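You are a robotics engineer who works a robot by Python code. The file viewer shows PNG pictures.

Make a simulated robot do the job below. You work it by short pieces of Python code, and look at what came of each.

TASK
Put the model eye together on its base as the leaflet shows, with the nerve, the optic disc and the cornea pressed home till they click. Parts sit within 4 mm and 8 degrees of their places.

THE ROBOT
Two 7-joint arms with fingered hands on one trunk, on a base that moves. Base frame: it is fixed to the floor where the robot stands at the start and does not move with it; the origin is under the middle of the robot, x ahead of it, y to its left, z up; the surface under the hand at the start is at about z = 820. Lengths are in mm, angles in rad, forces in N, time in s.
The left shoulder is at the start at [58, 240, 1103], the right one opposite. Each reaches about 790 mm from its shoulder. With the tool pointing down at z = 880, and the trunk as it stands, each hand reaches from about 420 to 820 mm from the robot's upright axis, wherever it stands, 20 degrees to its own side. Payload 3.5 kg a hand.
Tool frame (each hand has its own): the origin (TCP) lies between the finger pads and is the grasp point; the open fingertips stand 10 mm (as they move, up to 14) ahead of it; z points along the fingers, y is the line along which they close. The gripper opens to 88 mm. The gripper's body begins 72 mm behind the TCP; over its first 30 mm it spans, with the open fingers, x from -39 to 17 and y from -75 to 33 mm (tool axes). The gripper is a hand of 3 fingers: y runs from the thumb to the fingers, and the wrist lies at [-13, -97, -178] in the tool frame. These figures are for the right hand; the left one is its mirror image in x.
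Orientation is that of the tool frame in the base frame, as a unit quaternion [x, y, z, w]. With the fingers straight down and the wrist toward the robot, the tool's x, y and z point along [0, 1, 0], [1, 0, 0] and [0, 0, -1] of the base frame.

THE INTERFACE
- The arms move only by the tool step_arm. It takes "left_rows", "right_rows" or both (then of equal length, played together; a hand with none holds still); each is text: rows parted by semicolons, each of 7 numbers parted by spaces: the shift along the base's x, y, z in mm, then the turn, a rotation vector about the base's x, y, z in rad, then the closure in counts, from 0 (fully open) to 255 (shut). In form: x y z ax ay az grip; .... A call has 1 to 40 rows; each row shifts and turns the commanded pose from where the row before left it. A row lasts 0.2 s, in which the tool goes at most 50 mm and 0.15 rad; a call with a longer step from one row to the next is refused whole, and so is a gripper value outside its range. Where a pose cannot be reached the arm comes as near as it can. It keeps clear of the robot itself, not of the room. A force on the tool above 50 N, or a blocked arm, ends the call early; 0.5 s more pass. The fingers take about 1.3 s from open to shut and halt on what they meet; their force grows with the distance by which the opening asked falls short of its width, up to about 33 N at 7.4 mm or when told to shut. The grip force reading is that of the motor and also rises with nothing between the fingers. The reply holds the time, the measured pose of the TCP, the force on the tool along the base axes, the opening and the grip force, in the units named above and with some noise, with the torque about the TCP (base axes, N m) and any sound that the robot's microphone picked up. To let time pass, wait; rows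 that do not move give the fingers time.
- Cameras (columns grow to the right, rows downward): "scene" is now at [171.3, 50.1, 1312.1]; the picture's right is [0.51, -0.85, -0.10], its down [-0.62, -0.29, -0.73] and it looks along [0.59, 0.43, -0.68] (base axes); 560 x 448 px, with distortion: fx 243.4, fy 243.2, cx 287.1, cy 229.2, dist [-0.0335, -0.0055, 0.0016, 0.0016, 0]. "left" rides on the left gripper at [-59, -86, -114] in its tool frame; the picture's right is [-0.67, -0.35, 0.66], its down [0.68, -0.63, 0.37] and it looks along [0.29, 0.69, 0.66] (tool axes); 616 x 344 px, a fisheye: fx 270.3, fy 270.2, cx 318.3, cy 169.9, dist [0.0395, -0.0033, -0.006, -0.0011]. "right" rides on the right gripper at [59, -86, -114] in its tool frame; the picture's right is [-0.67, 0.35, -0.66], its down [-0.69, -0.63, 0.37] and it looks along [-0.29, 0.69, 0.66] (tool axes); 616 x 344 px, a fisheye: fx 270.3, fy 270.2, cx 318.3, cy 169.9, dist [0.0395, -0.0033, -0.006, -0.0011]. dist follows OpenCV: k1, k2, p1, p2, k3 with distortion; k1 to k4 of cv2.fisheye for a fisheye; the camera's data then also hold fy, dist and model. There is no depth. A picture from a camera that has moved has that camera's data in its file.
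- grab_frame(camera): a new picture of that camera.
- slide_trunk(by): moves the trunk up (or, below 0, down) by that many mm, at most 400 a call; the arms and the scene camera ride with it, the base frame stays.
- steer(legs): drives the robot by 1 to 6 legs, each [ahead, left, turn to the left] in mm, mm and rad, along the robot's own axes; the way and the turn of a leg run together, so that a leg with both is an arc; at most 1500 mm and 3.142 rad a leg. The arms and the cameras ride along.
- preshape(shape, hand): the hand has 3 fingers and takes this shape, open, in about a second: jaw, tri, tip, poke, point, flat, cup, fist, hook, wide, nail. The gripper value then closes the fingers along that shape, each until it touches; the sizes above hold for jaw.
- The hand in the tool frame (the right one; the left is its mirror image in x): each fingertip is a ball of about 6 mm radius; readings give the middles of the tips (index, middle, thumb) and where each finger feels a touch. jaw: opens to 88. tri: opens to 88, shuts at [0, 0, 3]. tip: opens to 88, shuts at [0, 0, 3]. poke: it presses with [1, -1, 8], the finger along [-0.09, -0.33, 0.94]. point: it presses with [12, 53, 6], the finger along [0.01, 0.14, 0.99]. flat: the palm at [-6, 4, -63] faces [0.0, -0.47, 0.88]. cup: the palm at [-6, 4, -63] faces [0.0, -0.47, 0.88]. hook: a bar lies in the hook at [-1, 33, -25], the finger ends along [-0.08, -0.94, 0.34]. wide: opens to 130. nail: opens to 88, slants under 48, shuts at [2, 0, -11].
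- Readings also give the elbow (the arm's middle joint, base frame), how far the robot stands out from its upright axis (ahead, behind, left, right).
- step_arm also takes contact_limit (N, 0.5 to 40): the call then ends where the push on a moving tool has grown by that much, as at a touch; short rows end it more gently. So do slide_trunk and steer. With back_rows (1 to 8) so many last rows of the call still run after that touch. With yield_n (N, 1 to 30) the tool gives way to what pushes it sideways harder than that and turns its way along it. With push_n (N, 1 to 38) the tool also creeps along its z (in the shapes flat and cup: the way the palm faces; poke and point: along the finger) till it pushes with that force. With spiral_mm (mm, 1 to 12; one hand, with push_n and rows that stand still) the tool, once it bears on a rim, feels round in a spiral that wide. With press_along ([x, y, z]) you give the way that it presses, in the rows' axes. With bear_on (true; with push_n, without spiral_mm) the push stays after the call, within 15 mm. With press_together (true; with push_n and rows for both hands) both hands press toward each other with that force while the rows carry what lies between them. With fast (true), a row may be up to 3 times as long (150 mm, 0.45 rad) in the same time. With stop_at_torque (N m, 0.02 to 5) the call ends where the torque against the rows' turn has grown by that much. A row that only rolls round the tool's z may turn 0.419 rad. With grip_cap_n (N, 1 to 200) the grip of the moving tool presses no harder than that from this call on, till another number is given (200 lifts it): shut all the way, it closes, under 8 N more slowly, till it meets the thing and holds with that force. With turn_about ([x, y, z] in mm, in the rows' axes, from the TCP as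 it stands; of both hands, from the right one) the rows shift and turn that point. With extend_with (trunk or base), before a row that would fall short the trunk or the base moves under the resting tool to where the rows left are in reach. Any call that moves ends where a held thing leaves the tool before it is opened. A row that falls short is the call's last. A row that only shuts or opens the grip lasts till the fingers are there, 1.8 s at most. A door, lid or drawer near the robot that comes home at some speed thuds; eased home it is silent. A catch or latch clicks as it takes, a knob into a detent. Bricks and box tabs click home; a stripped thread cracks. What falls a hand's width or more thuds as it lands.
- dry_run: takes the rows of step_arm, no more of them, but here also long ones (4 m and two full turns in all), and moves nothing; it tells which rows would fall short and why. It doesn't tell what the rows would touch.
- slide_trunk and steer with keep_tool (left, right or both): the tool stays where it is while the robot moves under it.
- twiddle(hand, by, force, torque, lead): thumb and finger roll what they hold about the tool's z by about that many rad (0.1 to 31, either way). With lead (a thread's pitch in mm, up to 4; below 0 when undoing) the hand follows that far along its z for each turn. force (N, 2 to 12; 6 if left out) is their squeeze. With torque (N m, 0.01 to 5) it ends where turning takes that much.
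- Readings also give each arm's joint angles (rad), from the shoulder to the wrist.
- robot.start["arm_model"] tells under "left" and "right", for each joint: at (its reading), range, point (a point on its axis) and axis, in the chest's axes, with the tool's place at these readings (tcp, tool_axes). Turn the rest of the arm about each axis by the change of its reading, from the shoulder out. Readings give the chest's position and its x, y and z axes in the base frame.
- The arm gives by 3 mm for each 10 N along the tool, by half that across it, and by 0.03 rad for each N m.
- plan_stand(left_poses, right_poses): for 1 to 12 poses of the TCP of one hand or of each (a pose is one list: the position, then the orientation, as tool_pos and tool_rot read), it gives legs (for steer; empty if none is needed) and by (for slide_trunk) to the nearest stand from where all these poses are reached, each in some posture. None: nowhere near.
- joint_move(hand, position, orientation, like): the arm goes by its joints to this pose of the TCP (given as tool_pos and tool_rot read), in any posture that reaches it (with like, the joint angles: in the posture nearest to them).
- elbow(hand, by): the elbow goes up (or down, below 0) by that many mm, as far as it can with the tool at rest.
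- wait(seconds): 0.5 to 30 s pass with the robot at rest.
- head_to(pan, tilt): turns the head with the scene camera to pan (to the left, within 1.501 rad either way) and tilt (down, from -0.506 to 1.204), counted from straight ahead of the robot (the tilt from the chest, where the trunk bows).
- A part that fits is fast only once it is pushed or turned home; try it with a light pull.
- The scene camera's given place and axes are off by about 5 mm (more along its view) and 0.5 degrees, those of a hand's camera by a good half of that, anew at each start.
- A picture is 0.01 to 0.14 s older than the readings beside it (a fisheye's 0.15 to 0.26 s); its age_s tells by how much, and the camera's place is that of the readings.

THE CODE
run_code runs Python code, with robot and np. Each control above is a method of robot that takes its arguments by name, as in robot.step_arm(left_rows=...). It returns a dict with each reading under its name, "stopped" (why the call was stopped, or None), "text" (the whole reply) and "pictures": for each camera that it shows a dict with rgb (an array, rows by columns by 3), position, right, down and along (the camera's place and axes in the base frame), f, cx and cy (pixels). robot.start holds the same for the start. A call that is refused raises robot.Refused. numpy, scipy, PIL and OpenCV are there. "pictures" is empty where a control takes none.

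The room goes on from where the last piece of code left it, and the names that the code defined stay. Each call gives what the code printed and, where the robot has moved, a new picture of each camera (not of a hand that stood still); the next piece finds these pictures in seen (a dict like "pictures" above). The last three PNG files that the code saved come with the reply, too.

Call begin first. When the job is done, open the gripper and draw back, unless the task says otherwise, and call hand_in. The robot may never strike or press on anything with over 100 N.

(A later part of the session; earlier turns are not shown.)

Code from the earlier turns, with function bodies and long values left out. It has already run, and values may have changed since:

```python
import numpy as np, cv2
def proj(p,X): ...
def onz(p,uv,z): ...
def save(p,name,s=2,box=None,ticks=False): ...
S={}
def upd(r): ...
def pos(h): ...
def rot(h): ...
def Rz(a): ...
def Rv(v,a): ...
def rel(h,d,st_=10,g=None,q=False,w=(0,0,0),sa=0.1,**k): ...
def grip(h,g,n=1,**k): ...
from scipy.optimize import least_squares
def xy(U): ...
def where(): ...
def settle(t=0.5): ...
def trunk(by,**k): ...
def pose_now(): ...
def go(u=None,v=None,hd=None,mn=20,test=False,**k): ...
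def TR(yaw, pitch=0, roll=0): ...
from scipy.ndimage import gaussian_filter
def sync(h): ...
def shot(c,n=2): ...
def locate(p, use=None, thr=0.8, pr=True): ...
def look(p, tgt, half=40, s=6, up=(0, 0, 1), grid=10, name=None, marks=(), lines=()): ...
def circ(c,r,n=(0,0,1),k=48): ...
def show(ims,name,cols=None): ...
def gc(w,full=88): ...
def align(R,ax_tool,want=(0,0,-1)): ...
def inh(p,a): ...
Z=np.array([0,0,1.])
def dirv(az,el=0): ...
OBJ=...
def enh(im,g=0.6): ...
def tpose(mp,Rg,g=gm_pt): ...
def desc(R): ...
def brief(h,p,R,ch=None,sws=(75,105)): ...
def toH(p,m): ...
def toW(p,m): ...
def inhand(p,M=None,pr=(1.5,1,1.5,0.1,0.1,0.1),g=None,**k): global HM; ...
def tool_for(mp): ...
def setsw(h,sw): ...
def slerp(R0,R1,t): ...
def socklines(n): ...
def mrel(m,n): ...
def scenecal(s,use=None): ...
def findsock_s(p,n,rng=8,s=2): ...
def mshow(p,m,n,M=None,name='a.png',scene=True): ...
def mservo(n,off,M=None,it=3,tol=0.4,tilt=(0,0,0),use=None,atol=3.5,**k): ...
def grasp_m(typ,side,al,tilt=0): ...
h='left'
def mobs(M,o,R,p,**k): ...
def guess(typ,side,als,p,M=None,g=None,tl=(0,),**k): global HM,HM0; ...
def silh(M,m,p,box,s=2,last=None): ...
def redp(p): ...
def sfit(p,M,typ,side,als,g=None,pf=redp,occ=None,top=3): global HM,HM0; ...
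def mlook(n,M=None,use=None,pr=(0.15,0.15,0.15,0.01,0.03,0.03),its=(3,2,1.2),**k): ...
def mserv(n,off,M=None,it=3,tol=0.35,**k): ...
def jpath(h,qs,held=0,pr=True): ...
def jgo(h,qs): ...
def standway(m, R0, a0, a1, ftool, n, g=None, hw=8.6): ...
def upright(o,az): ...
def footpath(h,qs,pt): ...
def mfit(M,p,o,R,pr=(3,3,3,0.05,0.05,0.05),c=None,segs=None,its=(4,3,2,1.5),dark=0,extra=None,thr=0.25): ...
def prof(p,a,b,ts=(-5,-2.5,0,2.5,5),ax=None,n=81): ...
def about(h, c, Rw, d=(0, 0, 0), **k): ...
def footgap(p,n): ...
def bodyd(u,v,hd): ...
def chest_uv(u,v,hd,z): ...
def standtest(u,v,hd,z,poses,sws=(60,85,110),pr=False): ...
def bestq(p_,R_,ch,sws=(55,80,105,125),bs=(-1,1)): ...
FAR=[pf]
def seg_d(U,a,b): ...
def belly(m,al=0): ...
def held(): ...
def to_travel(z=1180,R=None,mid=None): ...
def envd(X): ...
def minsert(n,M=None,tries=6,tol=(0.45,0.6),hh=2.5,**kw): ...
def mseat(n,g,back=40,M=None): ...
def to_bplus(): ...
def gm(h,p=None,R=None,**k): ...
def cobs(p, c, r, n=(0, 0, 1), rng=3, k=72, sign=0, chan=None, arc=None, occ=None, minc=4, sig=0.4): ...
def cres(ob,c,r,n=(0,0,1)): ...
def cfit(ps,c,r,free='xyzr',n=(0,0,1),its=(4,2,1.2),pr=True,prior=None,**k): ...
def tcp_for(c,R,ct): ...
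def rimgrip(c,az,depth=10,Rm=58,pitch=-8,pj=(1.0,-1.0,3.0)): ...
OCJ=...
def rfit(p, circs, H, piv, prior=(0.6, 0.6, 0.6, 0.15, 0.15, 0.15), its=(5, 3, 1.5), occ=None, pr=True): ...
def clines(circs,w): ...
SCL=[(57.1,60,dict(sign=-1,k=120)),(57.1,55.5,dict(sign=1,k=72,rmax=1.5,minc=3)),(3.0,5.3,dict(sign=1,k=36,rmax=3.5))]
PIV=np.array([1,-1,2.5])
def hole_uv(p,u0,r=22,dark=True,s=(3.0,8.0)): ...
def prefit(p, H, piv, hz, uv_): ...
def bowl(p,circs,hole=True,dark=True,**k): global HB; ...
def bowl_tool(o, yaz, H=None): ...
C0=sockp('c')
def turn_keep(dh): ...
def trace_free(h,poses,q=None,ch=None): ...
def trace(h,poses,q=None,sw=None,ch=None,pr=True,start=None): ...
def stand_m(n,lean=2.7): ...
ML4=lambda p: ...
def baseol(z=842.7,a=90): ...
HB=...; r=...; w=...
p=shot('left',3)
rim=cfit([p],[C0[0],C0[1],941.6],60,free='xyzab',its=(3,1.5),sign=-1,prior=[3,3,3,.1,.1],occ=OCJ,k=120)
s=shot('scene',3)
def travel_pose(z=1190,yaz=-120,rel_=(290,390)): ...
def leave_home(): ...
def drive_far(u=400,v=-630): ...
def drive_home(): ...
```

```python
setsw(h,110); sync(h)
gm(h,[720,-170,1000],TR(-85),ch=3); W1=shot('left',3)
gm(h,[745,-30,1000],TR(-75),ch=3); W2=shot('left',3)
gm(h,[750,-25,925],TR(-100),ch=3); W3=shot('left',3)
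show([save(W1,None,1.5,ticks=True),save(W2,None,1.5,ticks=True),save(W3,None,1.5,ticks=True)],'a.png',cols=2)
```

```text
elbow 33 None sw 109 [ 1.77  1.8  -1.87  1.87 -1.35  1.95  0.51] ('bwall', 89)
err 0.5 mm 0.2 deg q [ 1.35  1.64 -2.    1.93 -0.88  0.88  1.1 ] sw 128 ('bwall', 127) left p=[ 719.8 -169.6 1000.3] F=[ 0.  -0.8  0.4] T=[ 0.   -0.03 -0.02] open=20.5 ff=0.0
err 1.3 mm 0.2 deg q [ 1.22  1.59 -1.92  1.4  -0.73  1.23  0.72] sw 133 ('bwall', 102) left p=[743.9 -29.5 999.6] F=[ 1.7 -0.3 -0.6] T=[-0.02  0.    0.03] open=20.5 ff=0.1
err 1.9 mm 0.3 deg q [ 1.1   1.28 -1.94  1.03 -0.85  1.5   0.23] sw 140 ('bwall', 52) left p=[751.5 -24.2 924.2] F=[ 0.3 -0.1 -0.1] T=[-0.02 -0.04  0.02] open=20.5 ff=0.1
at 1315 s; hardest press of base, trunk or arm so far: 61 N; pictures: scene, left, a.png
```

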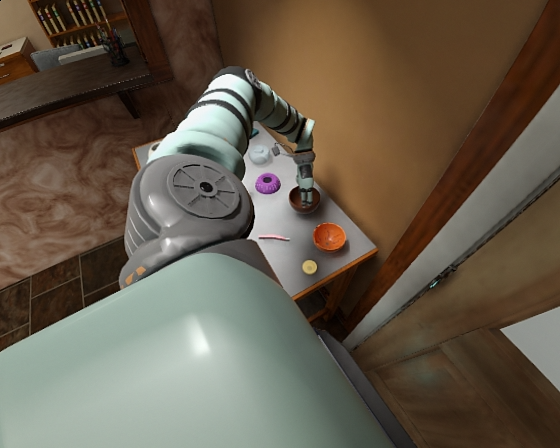

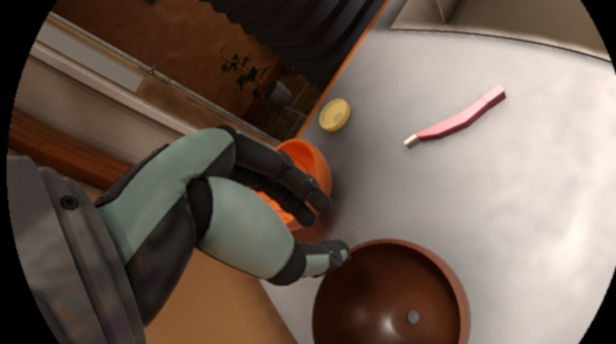

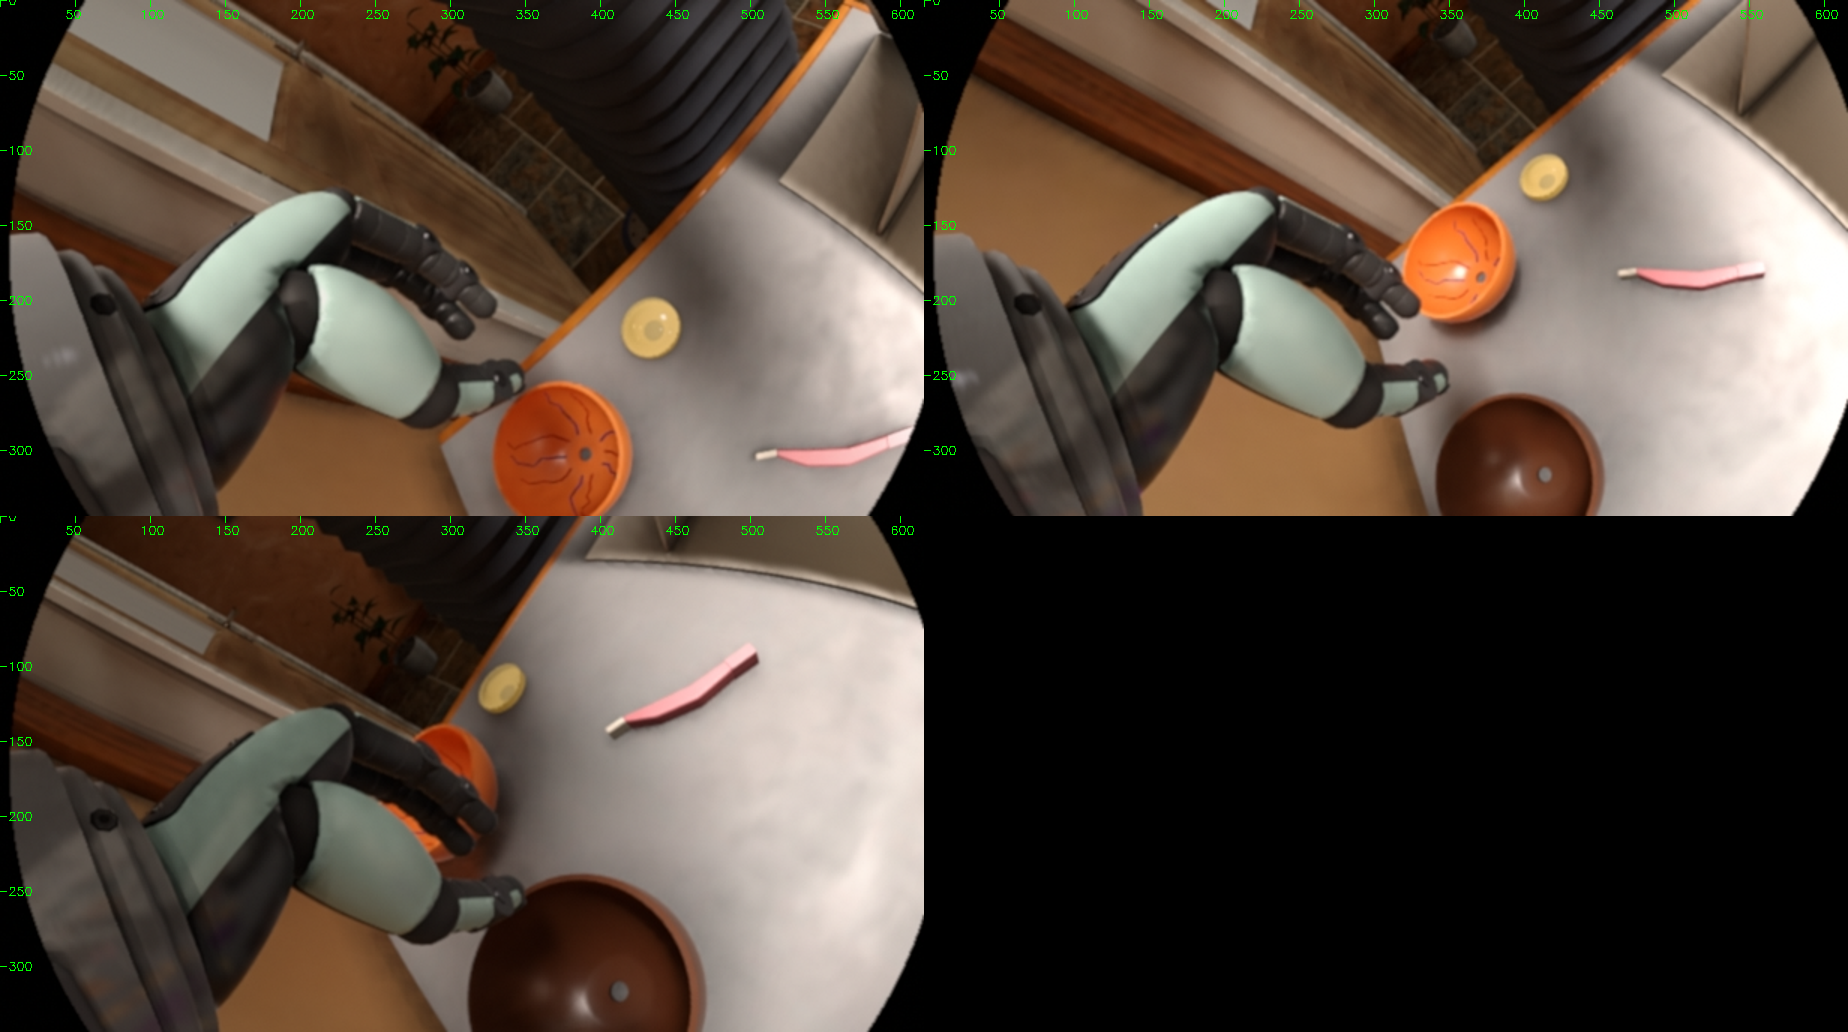

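```python
hc=onz(W3,hole_uv(W3,(413,317),6,False),824.5); print(hc,onz(W2,hole_uv(W2,(414,317),6,False,(2,6)),824.5))
hr=onz(W1,(390,303),824.5); print(hr,onz(W2,(371,184.5),824.5))
rc=cfit([W2,W3],[hc[0],hc[1],874],55,its=(5,3,1.5),sign=1,k=120); rci=cfit([W2,W3],rc[0],rc[1]-3.5,free='r',its=(1.5,1),sign=1,minc=2)
blue=lambda a:a[...,2]-0.6*a[...,0]
rr=cfit([W1,W2,FAR[0],FAR[2]],[hr[0],hr[1],870],50,its=(5,3,1.5),sign=1,chan=blue,k=120); rri=cfit([W1,W2],rr[0],rr[1]-3.5,free='r',its=(1.5,1),sign=1,minc=2)
show([enh(look(V,r_[0],65,4,up=(1,0,0),lines=[circ(*r_),circ(*ri_)]),0.7) for V,r_,ri_ in((W2,rc,rci),(W3,rc,rci),(W1,rr,rri),(W2,rr,rri))],'a.png',cols=2)
```

```text
[779.    23.34 824.5 ] [778.94  21.42 824.5 ]
[ 783.01 -152.19  824.5 ] [ 782.38 -152.76  824.5 ]
cfit c [781.79  21.69 869.67] r 56.46 tilt [0. 0.] n 100 med 0.32
cfit c [781.79  21.69 869.67] r 53.25 tilt [0. 0.] n 9 med 0.35
cfit c [ 781.14 -150.53  872.32] r 50.68 tilt [0. 0.] n 331 med 0.55
cfit c [ 781.14 -150.53  872.32] r 48.58 tilt [0. 0.] n 26 med 0.40
at 1315 s; hardest press of base, trunk or arm so far: 61 N; pictures: a.png
```

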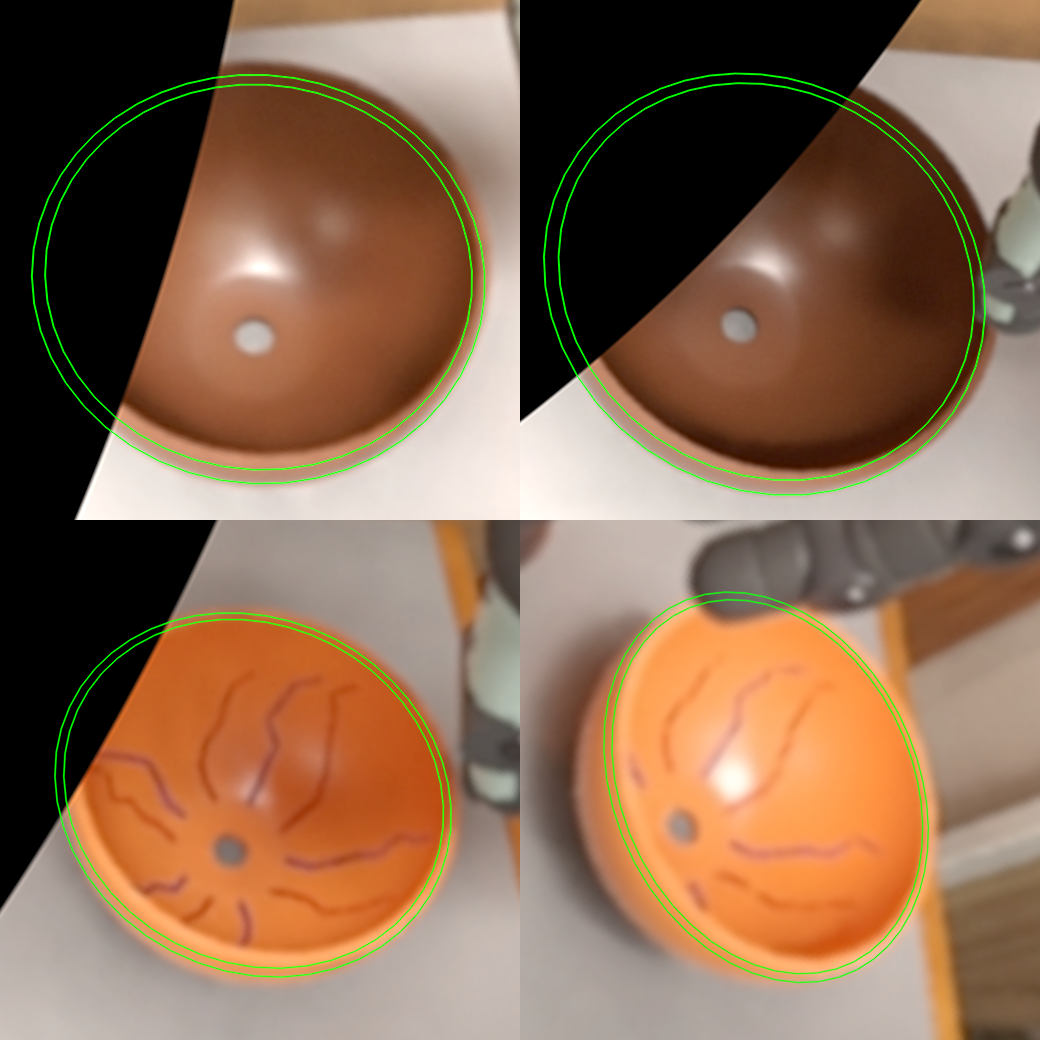

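```python
def arcs(p,c,half=60):
    a=np.degrees(np.arctan2(*(p['position']-c)[1::-1])); return [(a-half,a+half)],[(a+180-half,a+180+half)]
def fit2(Vs,c,z,ro,ri,sin,sout,chan=None):
    x=np.array([z,ro,ri],float)
    for rng in(3,2,1.2):
        cc=np.array([c[0],c[1],x[0]]); oi=sum([cobs(V,cc,x[2],rng=rng,sign=sin,arc=arcs(V,cc,70)[0],k=120,minc=1.5) for V in Vs],[]); oo=sum([cobs(V,cc,x[1],rng=rng,sign=sout,arc=arcs(V,cc,75)[1],k=120,chan=chan) for V in Vs],[])
        f=lambda x:np.r_[cres(oi,np.array([c[0],c[1],x[0]]),x[2])/0.3,cres(oo,np.array([c[0],c[1],x[0]]),x[1])/0.3,(x[1]-x[2]-3.7)/0.3]
        x=least_squares(f,x,loss='cauchy').x
    print(x,len(oi),len(oo),np.median(abs(f(x)))*0.3); return np.array([c[0],c[1],x[0]]),x[1],x[2]
CH=fit2([W2,W3],[779,22.4],876,55.3,51.5,1,1); RT_=fit2([W1,W2],[782.7,-152.5],872,51,47.3,1,1,chan=blue)
show([enh(look(V,r_[0],65,4,up=(1,0,0),lines=[circ(r_[0],r_[1]),circ(r_[0],r_[2])]),0.7) for V,r_ in((W2,CH),(W3,CH),(W1,RT_),(W2,RT_))],'a.png',cols=2)
```

```text
[882.18  54.34  50.5 ] 60 44 0.17920407866471585
[873.27  49.58  46.55] 87 65 0.20230511471649157
at 1315 s; hardest press of base, trunk or arm so far: 61 N; pictures: a.png
```

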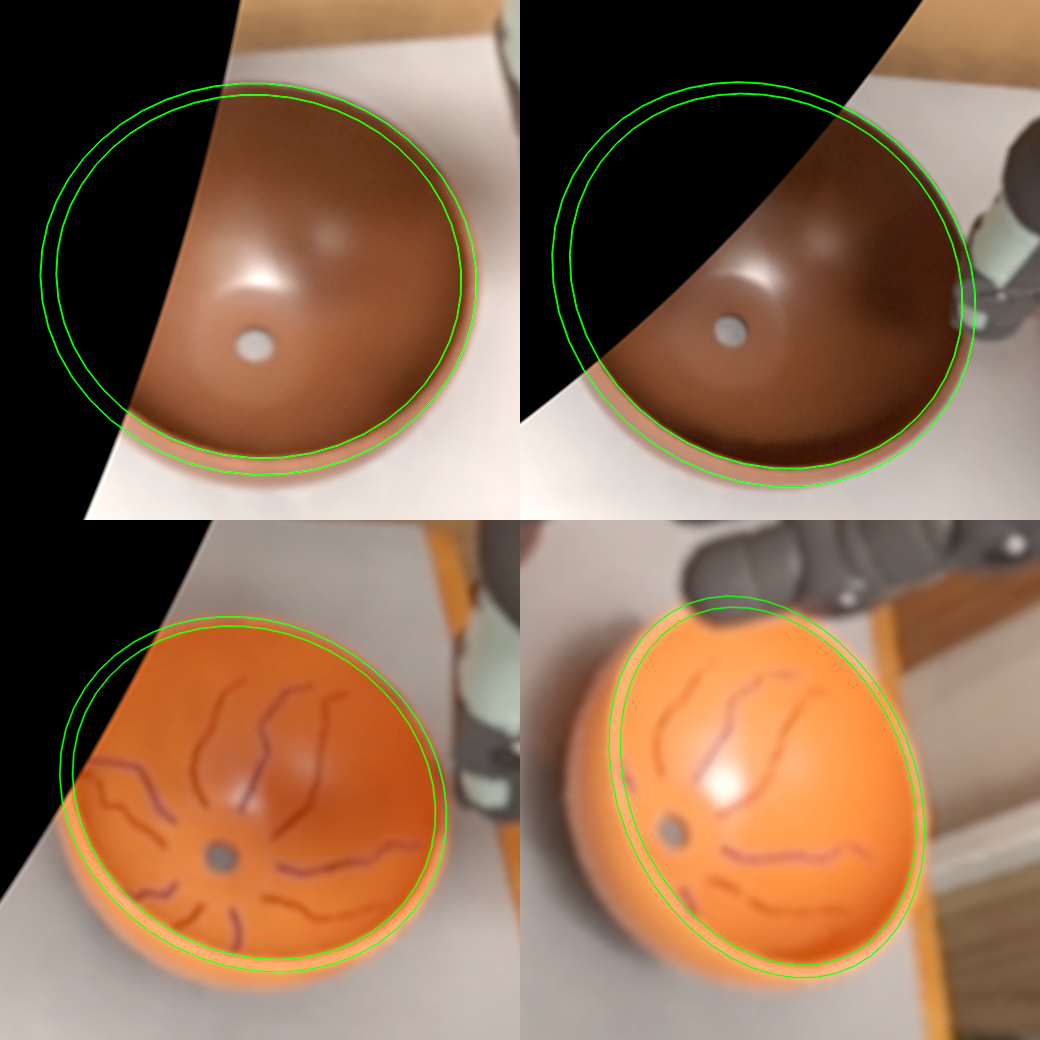

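```python
cb=CH[0].copy(); AZ=-112
tB,RB=rimgrip(cb,AZ,depth=8,Rm=53.1,pitch=-4); print(tB,trace(h,[(tB+[0,0,24],RB),(tB,RB)],pr=False))
grip(h,gc(24)); gm(h,tB+[0,0,24],RB,st_=12,q=True); settle(0.5)
CHO=[(59.5,54.4,dict(sign=1,k=120)),(59.5,50.5,dict(sign=1,k=120,rmax=2,minc=2)),(2.5,5.3,dict(sign=-1,k=36,rmax=3.5))]
p=shot('left',2); hc=onz(p,hole_uv(p,proj(p,[cb[0],cb[1],824.5]),10,False),824.5); hc=cfit([p],hc,5.2,free='xy',its=(2,1),sign=-1)[0]
cb[:2]=hc[:2]; tB,RB=rimgrip(cb,AZ,depth=8,Rm=53.1,pitch=-4)
r=rel(h,tB-p['tp'],st_=2.5,contact_limit=3)
p=shot('left',2); show([enh(look(p,cb+52*dirv(AZ),30,8,up=dirv(AZ),lines=[circ(cb,54.4),circ(cb,50.5)]),0.6)],'a.png'); print(S['left_touch'],pos(h)-tB)
```

```text
[757.96 -27.02 877.11] (array([ 1.02,  1.12, -1.91,  0.87, -0.97,  1.49,  0.1 ]), (0.62, 3), ('bwall', 32), np.float64(0.00018583116967389472))
left p=[751.2 -23.9 924.4] F=[-0.1 -0.5  0.9] T=[0.01 0.03 0.  ] open=23.7 ff=0.1
cfit c [780.05  21.18 824.5 ] r 5.20 tilt [0. 0.] n 72 med 0.17
left p=[757.9 -28.5 877.1] F=[0.4 0.5 0.3] T=[-0.03  0.    0.02] open=24.2 ff=0.1
[[-5.5, -0.5, 4.5], [9.0, -1.8, 2.5], [-0.7, -1.8, 2.2]] [-1.11 -0.36 -0.01]
at 1321 s; hardest press of base, trunk or arm so far: 61 N; pictures: scene, left, a.png
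```

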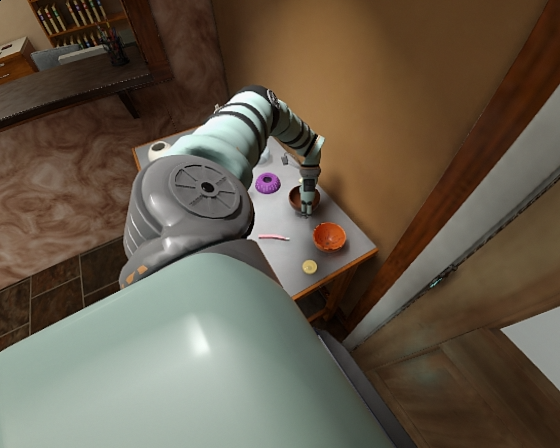

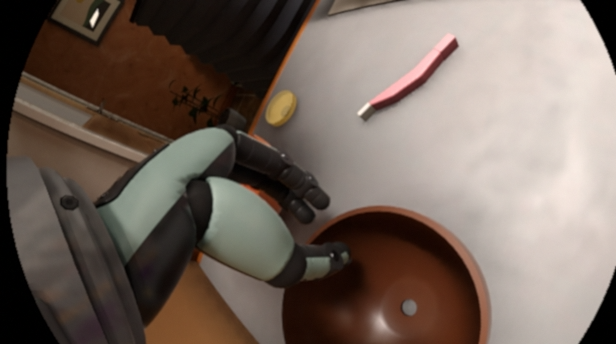

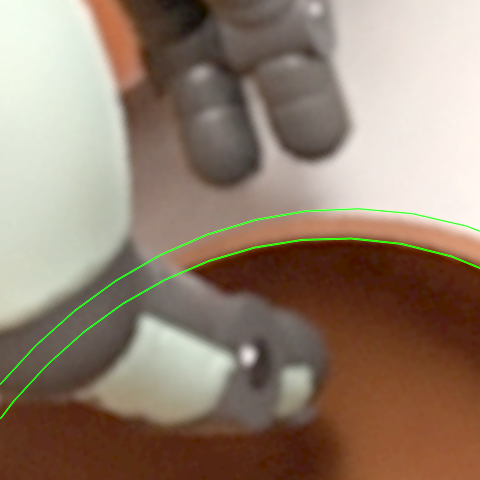

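```python
grip(h,255,n=2,grip_cap_n=6); grip(h,255,n=2,grip_cap_n=25); print(S['left_touch'],S['left_fingertips'])
p=shot('left',2); o0=np.array([cb[0],cb[1],822.7]); HB=(p['tR'].T@(o0-p['tp']),p['tR'].T@Z)
CHO=[(59.5,54.4,dict(sign=1,k=120,rmax=1.6,arc=[(0,360)])),(59.5,50.5,dict(sign=1,k=120,rmax=2.5,minc=2)),(2.5,5.3,dict(sign=-1,k=36,rmax=3.5))]
w=bowl(p,CHO,dark=False)
rel(h,[-3,-4,20],st_=3); settle(0.5); print(S['left_touch'],S['left_mean force'])
p=shot('left',2); w=bowl(p,CHO,dark=False)
show([enh(look(p,w[0]+w[1]*50,70,4,up=dirv(AZ),lines=clines(CHO,w)),0.7)],'a.png')
```

```text
left p=[757.9 -28.5 877. ] F=[0. 0. 0.] T=[ 0.01  0.   -0.05] open=0.1 ff=4.2
left p=[757.8 -28.5 877. ] F=[-0.3  0.1 -0.3] T=[-0.04 -0.02 -0.03] open=0.1 ff=17.5
[[-8.1, 0.2, 3.5], [9.3, -0.9, 4.2], [-0.4, -1.5, 2.1]] [[-7.7, 2.8, 2.4], [8.7, 2.3, 3.3], [-1.2, -5.3, 1.9]]
rfit n [0, 2, 29] med [0.65, 0.45] shift [-0.02  0.15 -0.15] rot [ 2.61 -4.95  6.58] | origin [795.94  13.89 825.55] tilt [-3.88 -0.44]
left p=[755.4 -32.3 900.3] F=[ 0.6 -0.7 -1.1] T=[-0.06  0.01  0.  ] open=0.1 ff=24.7
[[-5.7, 1.4, 3.6], [9.1, -4.0, 2.8], [-1.3, -1.3, 0.6]] [-0.03, -0.42, -0.87]
rfit n [0, 3, 22] med [0.83, 0.52] shift [ 0.    0.1  -0.11] rot [ 0.15 -5.6   5.52] | origin [779.     8.28 838.68] tilt [11.19  1.52]
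at 1327 s; hardest press of base, trunk or arm so far: 61 N; pictures: scene, left, a.png
```

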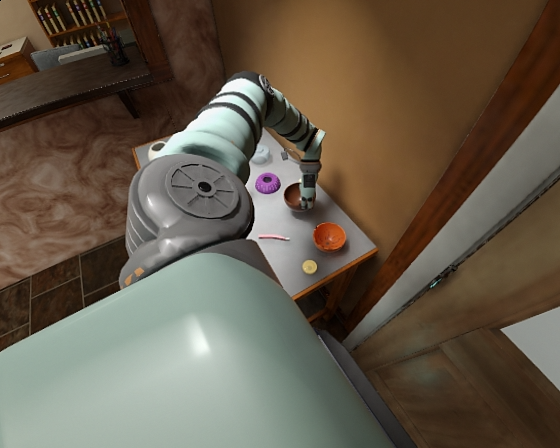

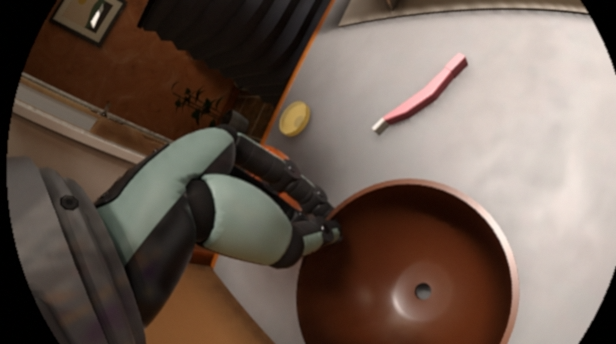

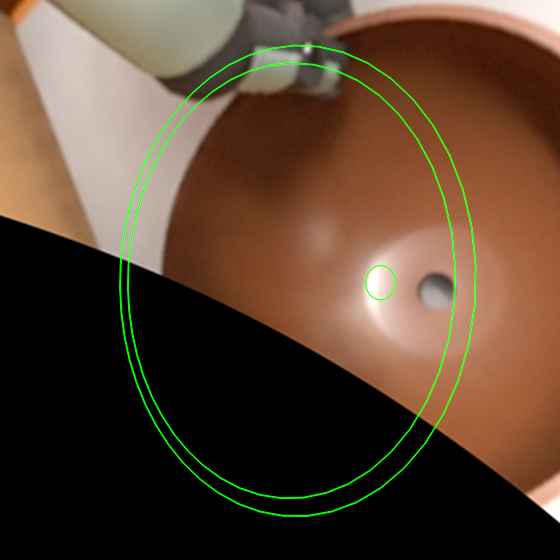

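```python
sat=lambda a:100*(a[...,0]-a[...,2])/(a[...,0]+15)
def hole_sat(p,u0,r=25):
    g=sat(p['rgb'].astype(np.float32)); g=gaussian_filter(g,3.0)-0.7*gaussian_filter(g,8.0); u0=np.round(u0).astype(int); y0=max(0,u0[1]-r); x0=u0[0]-r
    w=g[y0:u0[1]+r,x0:u0[0]+r]; j=np.unravel_index(w.argmin(),w.shape); return np.array([x0+j[1],y0+j[0]],float)
def bowl(p,circs,hole=True,**k):
    global HB
    if hole:
        u_=hole_sat(p,proj(p,inh(p,HB[0]+HB[1]*circs[-1][0]))); HB=prefit(p,HB,PIV,circs[-1][0],u_)
    HB,w=rfit(p,circs if hole else circs[:-1],HB,PIV,occ=OCJ,**{**dict(prior=(0.4,0.4,0.4,.1,.1,.1),its=(4,2.5,1.5)),**k}); return w
CHO=[(59.5,54.4,dict(sign=1,k=120,rmax=2.5)),(59.5,50.5,dict(sign=1,k=120,rmax=2.5,minc=2)),(2.5,5.3,dict(sign=1,k=36,rmax=3,chan=sat,minc=2))]
HB=(RB.T@(o0-tB),RB.T@Z); print(hole_sat(p,proj(p,inh(p,HB[0]+HB[1]*2.5))))
w=bowl(p,CHO); w=bowl(p,CHO)
show([enh(look(p,w[0]+w[1]*50,70,4,up=dirv(AZ),lines=clines(CHO,w)),0.7)],'a.png')
```

```text
[423. 292.]
rfit n [26, 18, 29] med [0.5, 0.4, 0.37] shift [ 0.08  0.43 -0.56] rot [ 2.45  5.34 -5.55] | origin [764.4   20.64 845.79] tilt [ 0.81 -0.74]
rfit n [41, 26, 28] med [0.36, 0.29, 0.27] shift [ 0.1   0.42 -0.  ] rot [ 1.13  1.56 -0.97] | origin [764.35  20.67 846.23] tilt [-0.6  -1.03]
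at 1327 s; hardest press of base, trunk or arm so far: 61 N; pictures: a.png
```

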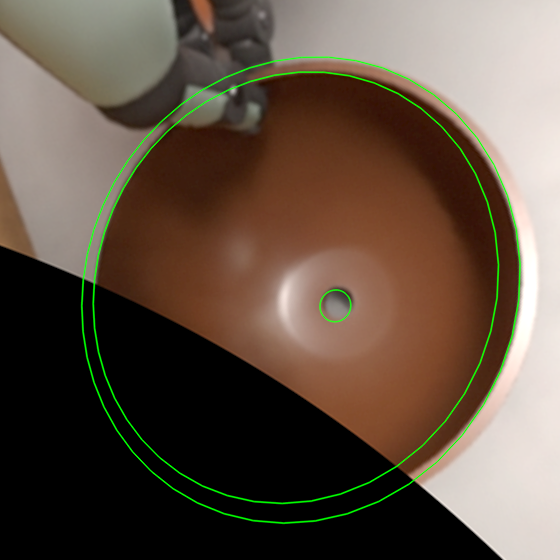

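```python
def bowl(p,circs,hole=True,search=False,**k):
    global HB
    kk={**dict(prior=(0.4,0.4,0.4,.1,.1,.1),its=(3,2,1.3)),**k}
    if hole:
        u_=hole_sat(p,proj(p,inh(p,HB[0]+HB[1]*circs[-1][0]))); HB=prefit(p,HB,PIV,circs[-1][0],u_)
    cs=circs if hole else circs[:-1]
    if search:
        ax=HB[0]+HB[1]*circs[-1][0]-PIV; ax/=np.linalg.norm(ax); best=None
        for a in range(-15,16,3):
            Rr=Rv(ax,a); H_,w=rfit(p,cs,(PIV+Rr@(HB[0]-PIV),Rr@HB[1]),PIV,occ=OCJ,pr=False,**kk); sc=0
            for z,r,kw in cs[:2]:
                ob=cobs(p,w[0]+w[1]*z,r,w[1],1.3,occ=OCJ,**{k_:v for k_,v in kw.items() if k_!='rmax'})
                if ob: sc+=(abs(cres(ob,w[0]+w[1]*z,r,w[1]))<0.6).sum()
            if best is None or sc>best[0]: best=(sc,H_,a)
        HB=best[1]; print('search',best[0],best[2])
    HB,w=rfit(p,cs,HB,PIV,occ=OCJ,**kk); return w
w=bowl(p,CHO,search=True); w=bowl(p,CHO)
show([enh(look(p,w[0]+w[1]*50,70,4,up=dirv(AZ),lines=clines(CHO,w)),0.7)],'a.png'); print(HB)
```

```text
search 72 -6
rfit n [48, 51, 25] med [0.59, 0.13, 0.19] shift [ 0.   -0.02  0.17] rot [ 0.06  0.07 -0.03] | origin [763.23  19.83 843.2 ] tilt [-3.45  1.45]
rfit n [48, 51, 25] med [0.58, 0.16, 0.18] shift [0.   0.01 0.06] rot [-0.39 -0.41 -0.48] | origin [763.27  19.88 843.2 ] tilt [-3.5   1.39]
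(array([-11.67, -47.27,  59.35]), array([-0.07, -0.07, -1.  ]))
at 1327 s; hardest press of base, trunk or arm so far: 61 N; pictures: a.png
```

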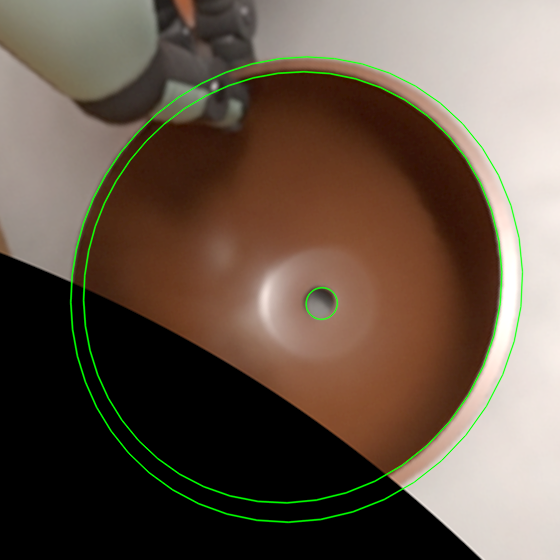

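```python
OBJ.pop('chor')
H1=HB; gm(h,[730,-70,930],TR(-112,-6),ch=3); settle(3)
p=shot('left',2); w=bowl(p,CHO); print(HB[0]-H1[0],S['left_touch'],S['left_fingertips'])
show([enh(look(p,w[0]+w[1]*50,70,4,up=dirv(AZ),lines=clines(CHO,w)),0.7)],'a.png')
```

```text
err 1.2 mm 0.1 deg q [ 1.25  1.4  -2.03  1.45 -1.    1.22  0.43] sw 137 ('bwall', 71) left p=[730.3 -69.5 931. ] F=[ 0.  -0.4 -0.6] T=[-0.03 -0.03  0.01] open=0.1 ff=24.9
rfit n [59, 49, 36] med [0.29, 0.31, 0.28] shift [0.08 0.22 0.55] rot [-0.82 -2.54  2.08] | origin [739.79 -16.12 876.89] tilt [-2.33 -1.21]
[ 0.3  -0.56 -0.04] [[-4.1, 1.1, 3.3], [6.2, -1.3, 4.1], [0.2, -0.9, 0.5]] [[-3.5, 4.4, 2.9], [7.9, 0.9, 3.1], [-1.6, -4.2, 1.6]]
at 1332 s; hardest press of base, trunk or arm so far: 61 N; pictures: scene, left, a.png
```

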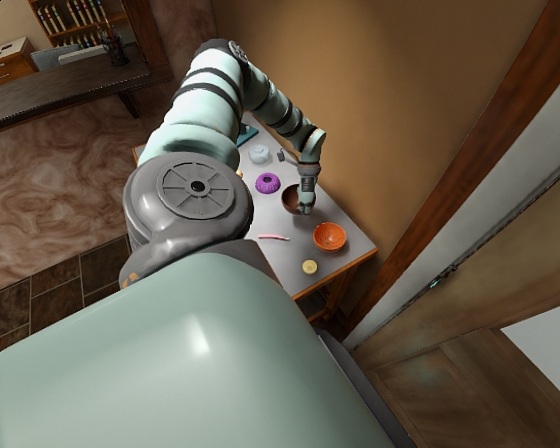

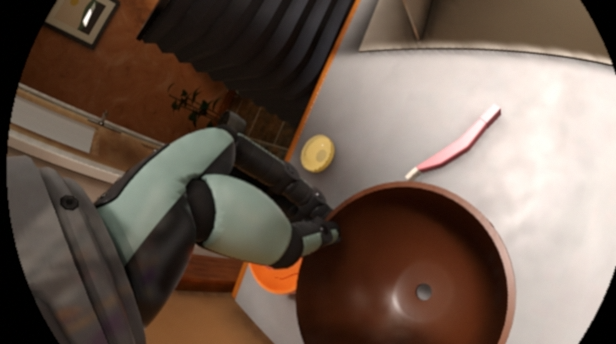

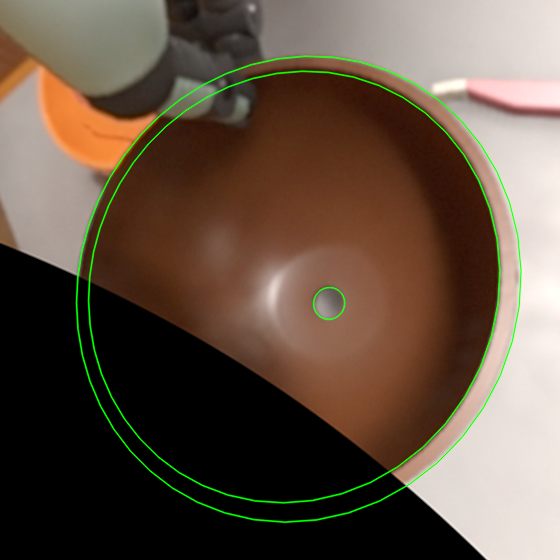

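```python
def drive_home():
    go(u=10); sync(h); gm(h,pos(h)+xy([80,0,0]),q=True); go(v=58); sync(h); held()
    gm(h,pos(h)+xy([-80,0,0]),q=True); go(hd=-30); go(u=10,v=200); go(u=36,v=200,mn=16); upd(robot.head_to(pan=1.0,tilt=0.7)); sync(h); held()
to_travel(1200,TR(-115,-6)); held()
p=shot('left',2); H1=HB; w=bowl(p,CHO); print(HB[0]-H1[0])
drive_home(); where()
```

```text
elbow -39 None sw 121 [ 0.88  1.43 -1.49  1.45 -1.32  1.39  0.53] ('bwall', 71)
elbow -41 None sw 106 [ 0.6   1.54 -0.94  1.67 -1.57  1.67  0.63] ('bwall', 80)
err 1.4 mm 0.4 deg q [ 0.82  1.81 -0.74  1.92 -1.45  2.01  0.71] sw 100 ('bwall', 103) left p=[ 704.7 -129.8 1199.4] F=[ 0.2 -0.5 -0.6] T=[-0.04  0.04  0.04] open=0.1 ff=25.2
touch [[-4.8, 0.7, 2.3], [7.3, -1.2, 3.4], [1.0, -1.5, 1.0]] open 0.1
rfit n [34, 3, 14] med [0.43, 0.87, 0.25] shift [ 0.18  1.39 -0.01] rot [ 2.93 -0.13 -5.22] | origin [ 734.14  -78.43 1152.12] tilt [-15.41  -2.26]
[16.58 -6.04 -5.71]
way [  10.   -629.73    0.46] {'legs': 37}
at [  20.52 -627.63    0.4 ]
way [20.62 58.    0.4 ] {'col': 61, 'legs': 47}
at [17.48 60.51  0.4 ]
touch [[-3.2, 0.9, 3.8], [9.2, -2.7, 3.3], [-0.3, -2.0, 2.0]] open 0.1
way [ 17.27  68.14 -30.  ] {'col': 38}
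at [ 19.97  64.77 -29.62]
way [ 10.   200.   -29.62] {'col': 36}
at [ 12.53 203.85 -29.56]
way [ 36.   200.   -29.56] {'col': 24}
at [ 31.38 198.84 -29.79]
touch [[-3.7, -1.0, 2.2], [9.5, -2.8, 3.5], [-0.1, -2.0, 1.0]] open 0.1
robot uv [ 31.28 198.86] hd -29.8 chest [-23.3, 210.5, 1308.0] [0.0149, -0.0045, 0.9999] out [402.0, 251.0, 599.0, 342.0] trunk [-381.0, 73.0]
left uv [ 478.68  391.37 1200.3 ] elb [ 356.63  622.6  1387.6 ] [ 0.8   1.81 -0.71  1.91 -1.46  2.02  0.71] {'ledge': 257, 'lwall': 245, 'bwall': 296, 'door': 825, 'leaf': 332, 'easel': 447, 'table': 441, 'sclera2': 402, 'vit': 467, 'cil': 527, 'gland': 447, 'eye': 373, 'm270': 395, 'm0': 423, 'ret': 756, 'm90': 386, 'm180': 356}
right uv [-77.8  -96.22 586.  ] elb [-206.35   37.02 1035.3 ] [-0.55  0.09 -0.02  1.06  0.1  -0.06 -0.05] {'ledge': 580, 'lwall': 830, 'bwall': 903, 'door': 915, 'leaf': 384, 'easel': 518, 'table': 344, 'sclera2': 610, 'vit': 808, 'cil': 734, 'gland': 656, 'eye': 854, 'm270': 896, 'm0': 966, 'ret': 779, 'm90': 912, 'm180': 837}
at 1359 s; hardest press of base, trunk or arm so far: 61 N; pictures: scene, right, left
```

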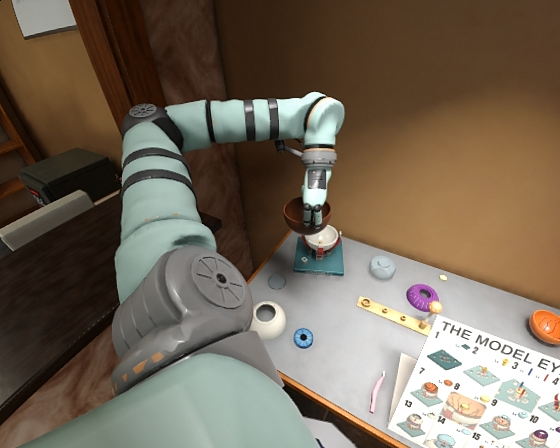

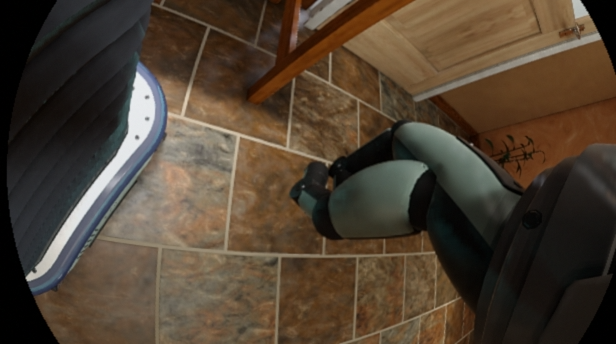

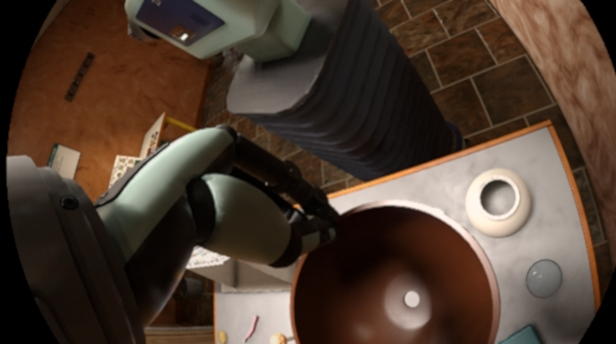

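```python
trunk(1150-S['chest position'][2]); sync(h); gm(h,[480,440,1030],TR(-110,-6),q=True)
p=shot('left',2); HB=prefit(p,(RB.T@(o0-tB),RB.T@Z),PIV,2.5,hole_sat(p,(412,299),14))
_hs=hole_sat
def hole_sat(p,u0,r=14): return _hs(p,u0,r)
w=bowl(p,CHO,search=True); w=bowl(p,CHO); print(HB)
def bowl_tool(o,paz,H=None):
    # part level, origin at o, the pinch at azimuth paz from its axis
    H=HB if H is None else H; R=align(TR(paz),H[1],Z); v=R@(PIV-H[0]); R=Rz(paz-np.degrees(np.arctan2(v[1],v[0])))@R
    return np.array(o,float)-R@H[0],R
pa=bowl_tool([560,490,975],-105); pb=bowl_tool([C0[0],C0[1],975],-105); pc=bowl_tool([C0[0],C0[1],893],-105); print(desc(pb[1]))
print(trace(h,[pa,pb,pc])); print(trace_free(h,[pa,pb,pc]))
show([enh(look(p,w[0]+w[1]*50,70,4,up=dirv(AZ),lines=clines(CHO,w)),0.7)],'a.png')
```

```text
trunk None [12.6, 197.7, 1146.7] [0.1329, -0.0492, 0.9899] [-223.0, 231.0]
search 60 -6
rfit n [37, 53, 36] med [0.79, 0.1, 0.1] shift [0.02 0.03 0.29] rot [ 0.03  0.11 -0.05] | origin [494.73 491.85 970.69] tilt [-3.94  2.02]
rfit n [37, 53, 36] med [0.76, 0.1, 0.1] shift [0.02 0.07 0.15] rot [0.39 0.56 0.42] | origin [494.77 491.82 970.57] tilt [-4.  2.]
(array([ -3.23, -47.34,  62.29]), array([-0.07, -0.12, -0.99]))
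y az -114 z az 98 el -82
    [ 1.82  1.67 -1.78  1.53 -1.25  1.75  1.08] (0.79, 3) ('ledge', 155) e 0.001
    [ 1.61  1.28 -1.61  0.56 -1.64  2.35  0.34] (0.51, 6) ('bwall', 66) e 0.001
    [ 1.4   1.25 -1.47  0.61 -1.54  2.13  0.45] (0.51, 6) ('bwall', 66) e 0.001
(array([ 1.4 ,  1.25, -1.47,  0.61, -1.54,  2.13,  0.45]), (0.51, 6), ('bwall', 66), np.float64(0.001120922720765542))
(array([ 1.23,  1.2 , -0.96,  0.6 , -2.  ,  2.3 ,  0.41]), (0.34, 6), ('bwall', 66), np.float64(0.001960943204884))
at 1366 s; hardest press of base, trunk or arm so far: 61 N; pictures: scene, right, left, a.png
```

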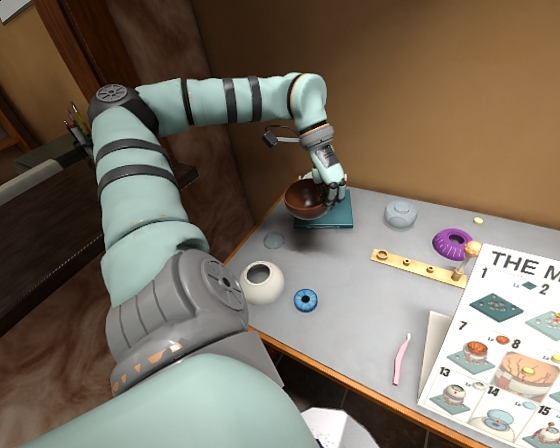

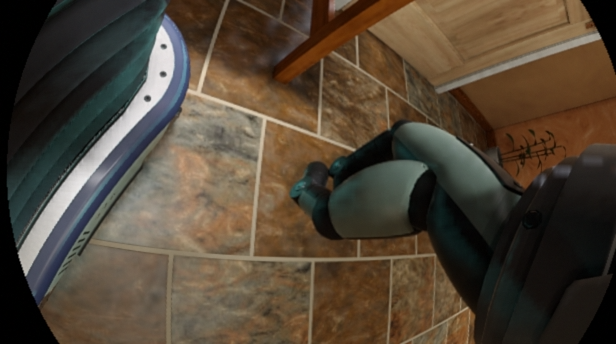

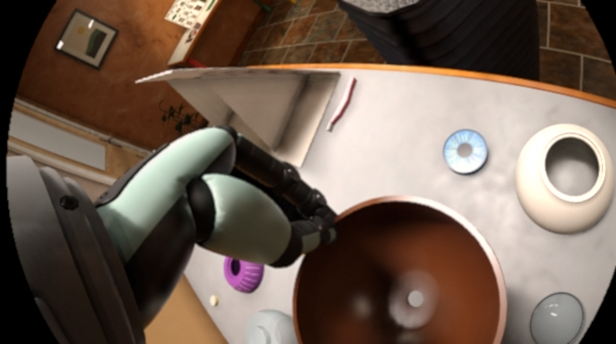

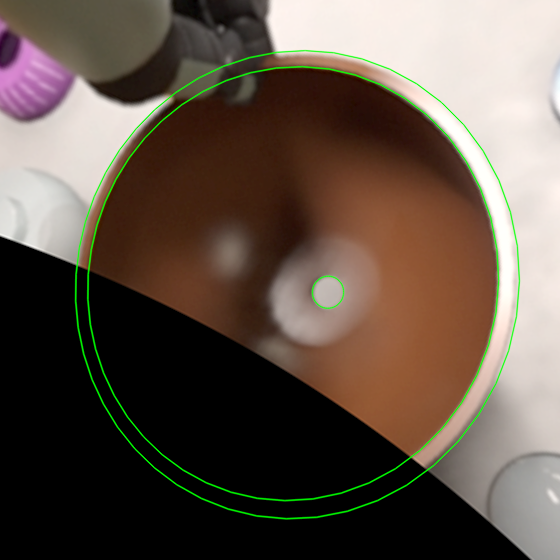

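```python
CHO[0]=(59.5,53.7,CHO[0][2])
trunk(-30); sync(h); gm(h,*pa,q=True)
p=shot('left',2); w=bowl(p,CHO)
gm(h,*bowl_tool([C0[0],C0[1],972],-105),ch=3)
p=shot('left',2); w=bowl(p,CHO)
gm(h,*bowl_tool([C0[0],C0[1],928],-105),st_=8)
p=shot('left',2); w=bowl(p,CHO); SR=np.array([662.4,559.1,941.8])
s=scenecal(shot('scene',3),use=['p2','m180','m90','m270','a'])
show([enh(look(p,w[0]+w[1]*30,90,3,up=dirv(-105),lines=clines(CHO,w)+[circ(SR,60),baseol()]),0.8),look(s,w[0]+w[1]*10,90,3,lines=clines(CHO,w)[:1]+[circ(SR,60)])],'a.png')
```

```text
trunk None [23.6, 194.0, 1113.7] [0.1693, -0.063, 0.9836] [-193.0, 261.0]
rfit n [44, 45, 36] med [0.18, 0.14, 0.11] shift [-0.03 -0.35  0.67] rot [-0.52  1.17  0.01] | origin [562.13 493.02 976.41] tilt [-0.18 -1.71]
elbow 95 None sw 108 [ 2.15  1.72 -2.01  1.56 -1.26  1.83  1.08] ('ledge', 143)
err 0.6 mm 0.4 deg q [ 1.92  1.33 -2.12  0.65 -1.3   2.3   0.3 ] sw 127 ('bwall', 67) left p=[ 647.6  506.7 1028.9] F=[-0.7 -0.4 -0.5] T=[-0.03  0.02  0.01] open=0.1 ff=25.0
rfit n [41, 47, 36] med [0.19, 0.11, 0.1] shift [0.05 0.2  0.22] rot [-0.09  1.89 -0.32] | origin [663.91 559.55 974.35] tilt [-0.96 -1.08]
err 2.1 mm 0.2 deg q [ 1.8   1.32 -2.08  0.67 -1.23  2.22  0.3 ] sw 129 ('bwall', 61) left p=[648.7 504.8 985.2] F=[-0.7  0.6 -0.9] T=[-0.03  0.03 -0.01] open=0.1 ff=24.4
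rfit n [37, 29, 27] med [0.3, 0.35, 0.19] shift [-0.04 -0.2  -0.19] rot [ 0.38 -1.83  1.08] | origin [667.44 562.26 933.45] tilt [-1.09 -5.  ]
scenecal ['p2'] [-4.03 -1.6 ] 0.0
at 1379 s; hardest press of base, trunk or arm so far: 61 N; pictures: scene, right, left, a.png
```

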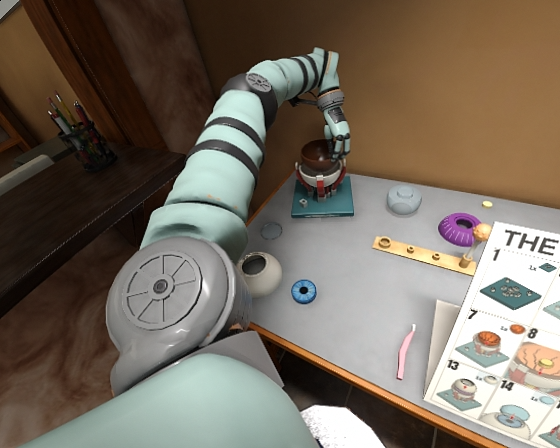

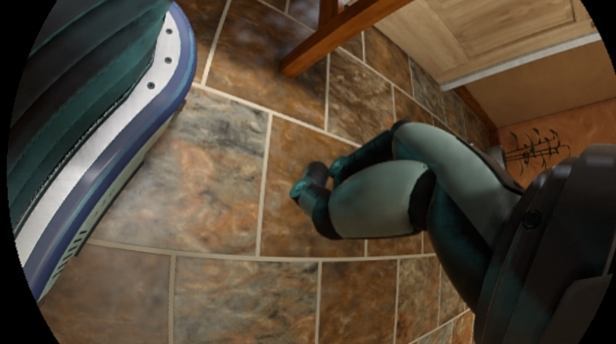

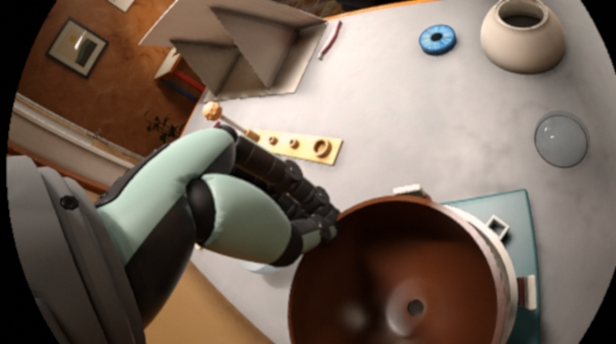

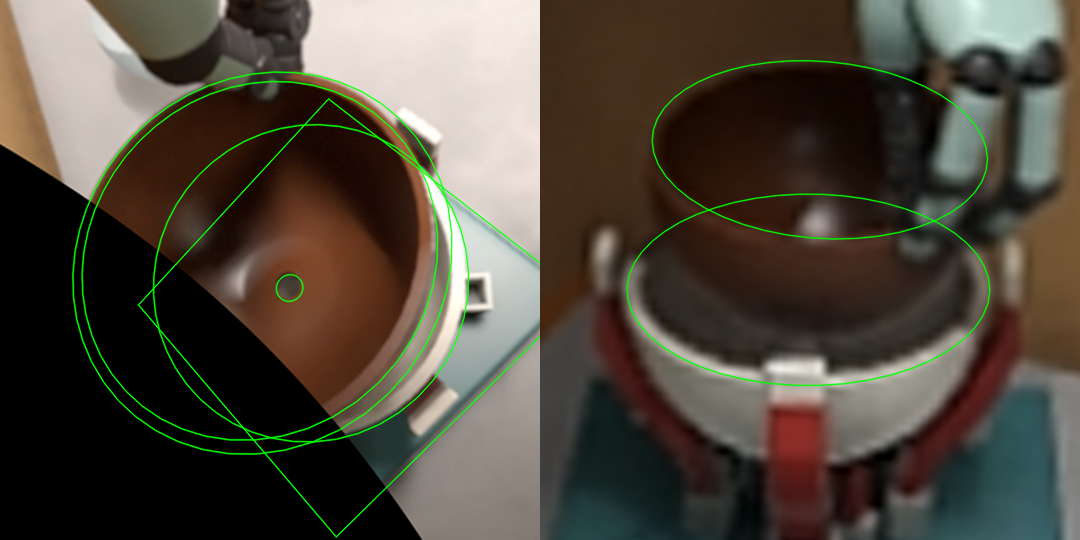

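```python
def bshow(p,w,circs,paz=-105):
    s=scenecal(shot('scene',3),use=['p2','m180','m90','m270','a'])
    show([enh(look(p,w[0]+w[1]*40,80,3.3,up=dirv(paz),lines=clines(circs,w)),0.8),enh(look(p,w[0]+w[1]*3,14,18,up=dirv(paz)),0.7),look(s,w[0]+w[1]*30,85,3,lines=clines(circs,w)[:1]+[circ(SR,60)])],'a.png')
p=locate(shot('left',3)); w=bowl(p,CHO,search=True); w=bowl(p,CHO); print(HB,S['left_touch'])
bshow(p,w,CHO)
```

```text
locate: none
search 74 -3
rfit n [39, 43, 24] med [0.26, 0.06, 0.33] shift [0.03 0.13 0.14] rot [-0.01  0.11 -0.02] | origin [668.31 559.96 931.99] tilt [-1.15 -3.62]
rfit n [39, 44, 25] med [0.23, 0.06, 0.33] shift [0.02 0.08 0.08] rot [ 0.04 -0.27 -0.37] | origin [668.34 559.77 931.79] tilt [-1.2  -3.48]
(array([ -2.37, -53.11,  57.8 ]), array([-0.07, -0.01, -1.  ])) [[-5.4, -0.2, 2.4], [9.5, -3.0, 2.2], [0.0, -1.5, 1.9]]
scenecal ['p2', 'm180'] [-4.01 -1.73] 0.03
at 1380 s; hardest press of base, trunk or arm so far: 61 N; pictures: scene, a.png
```

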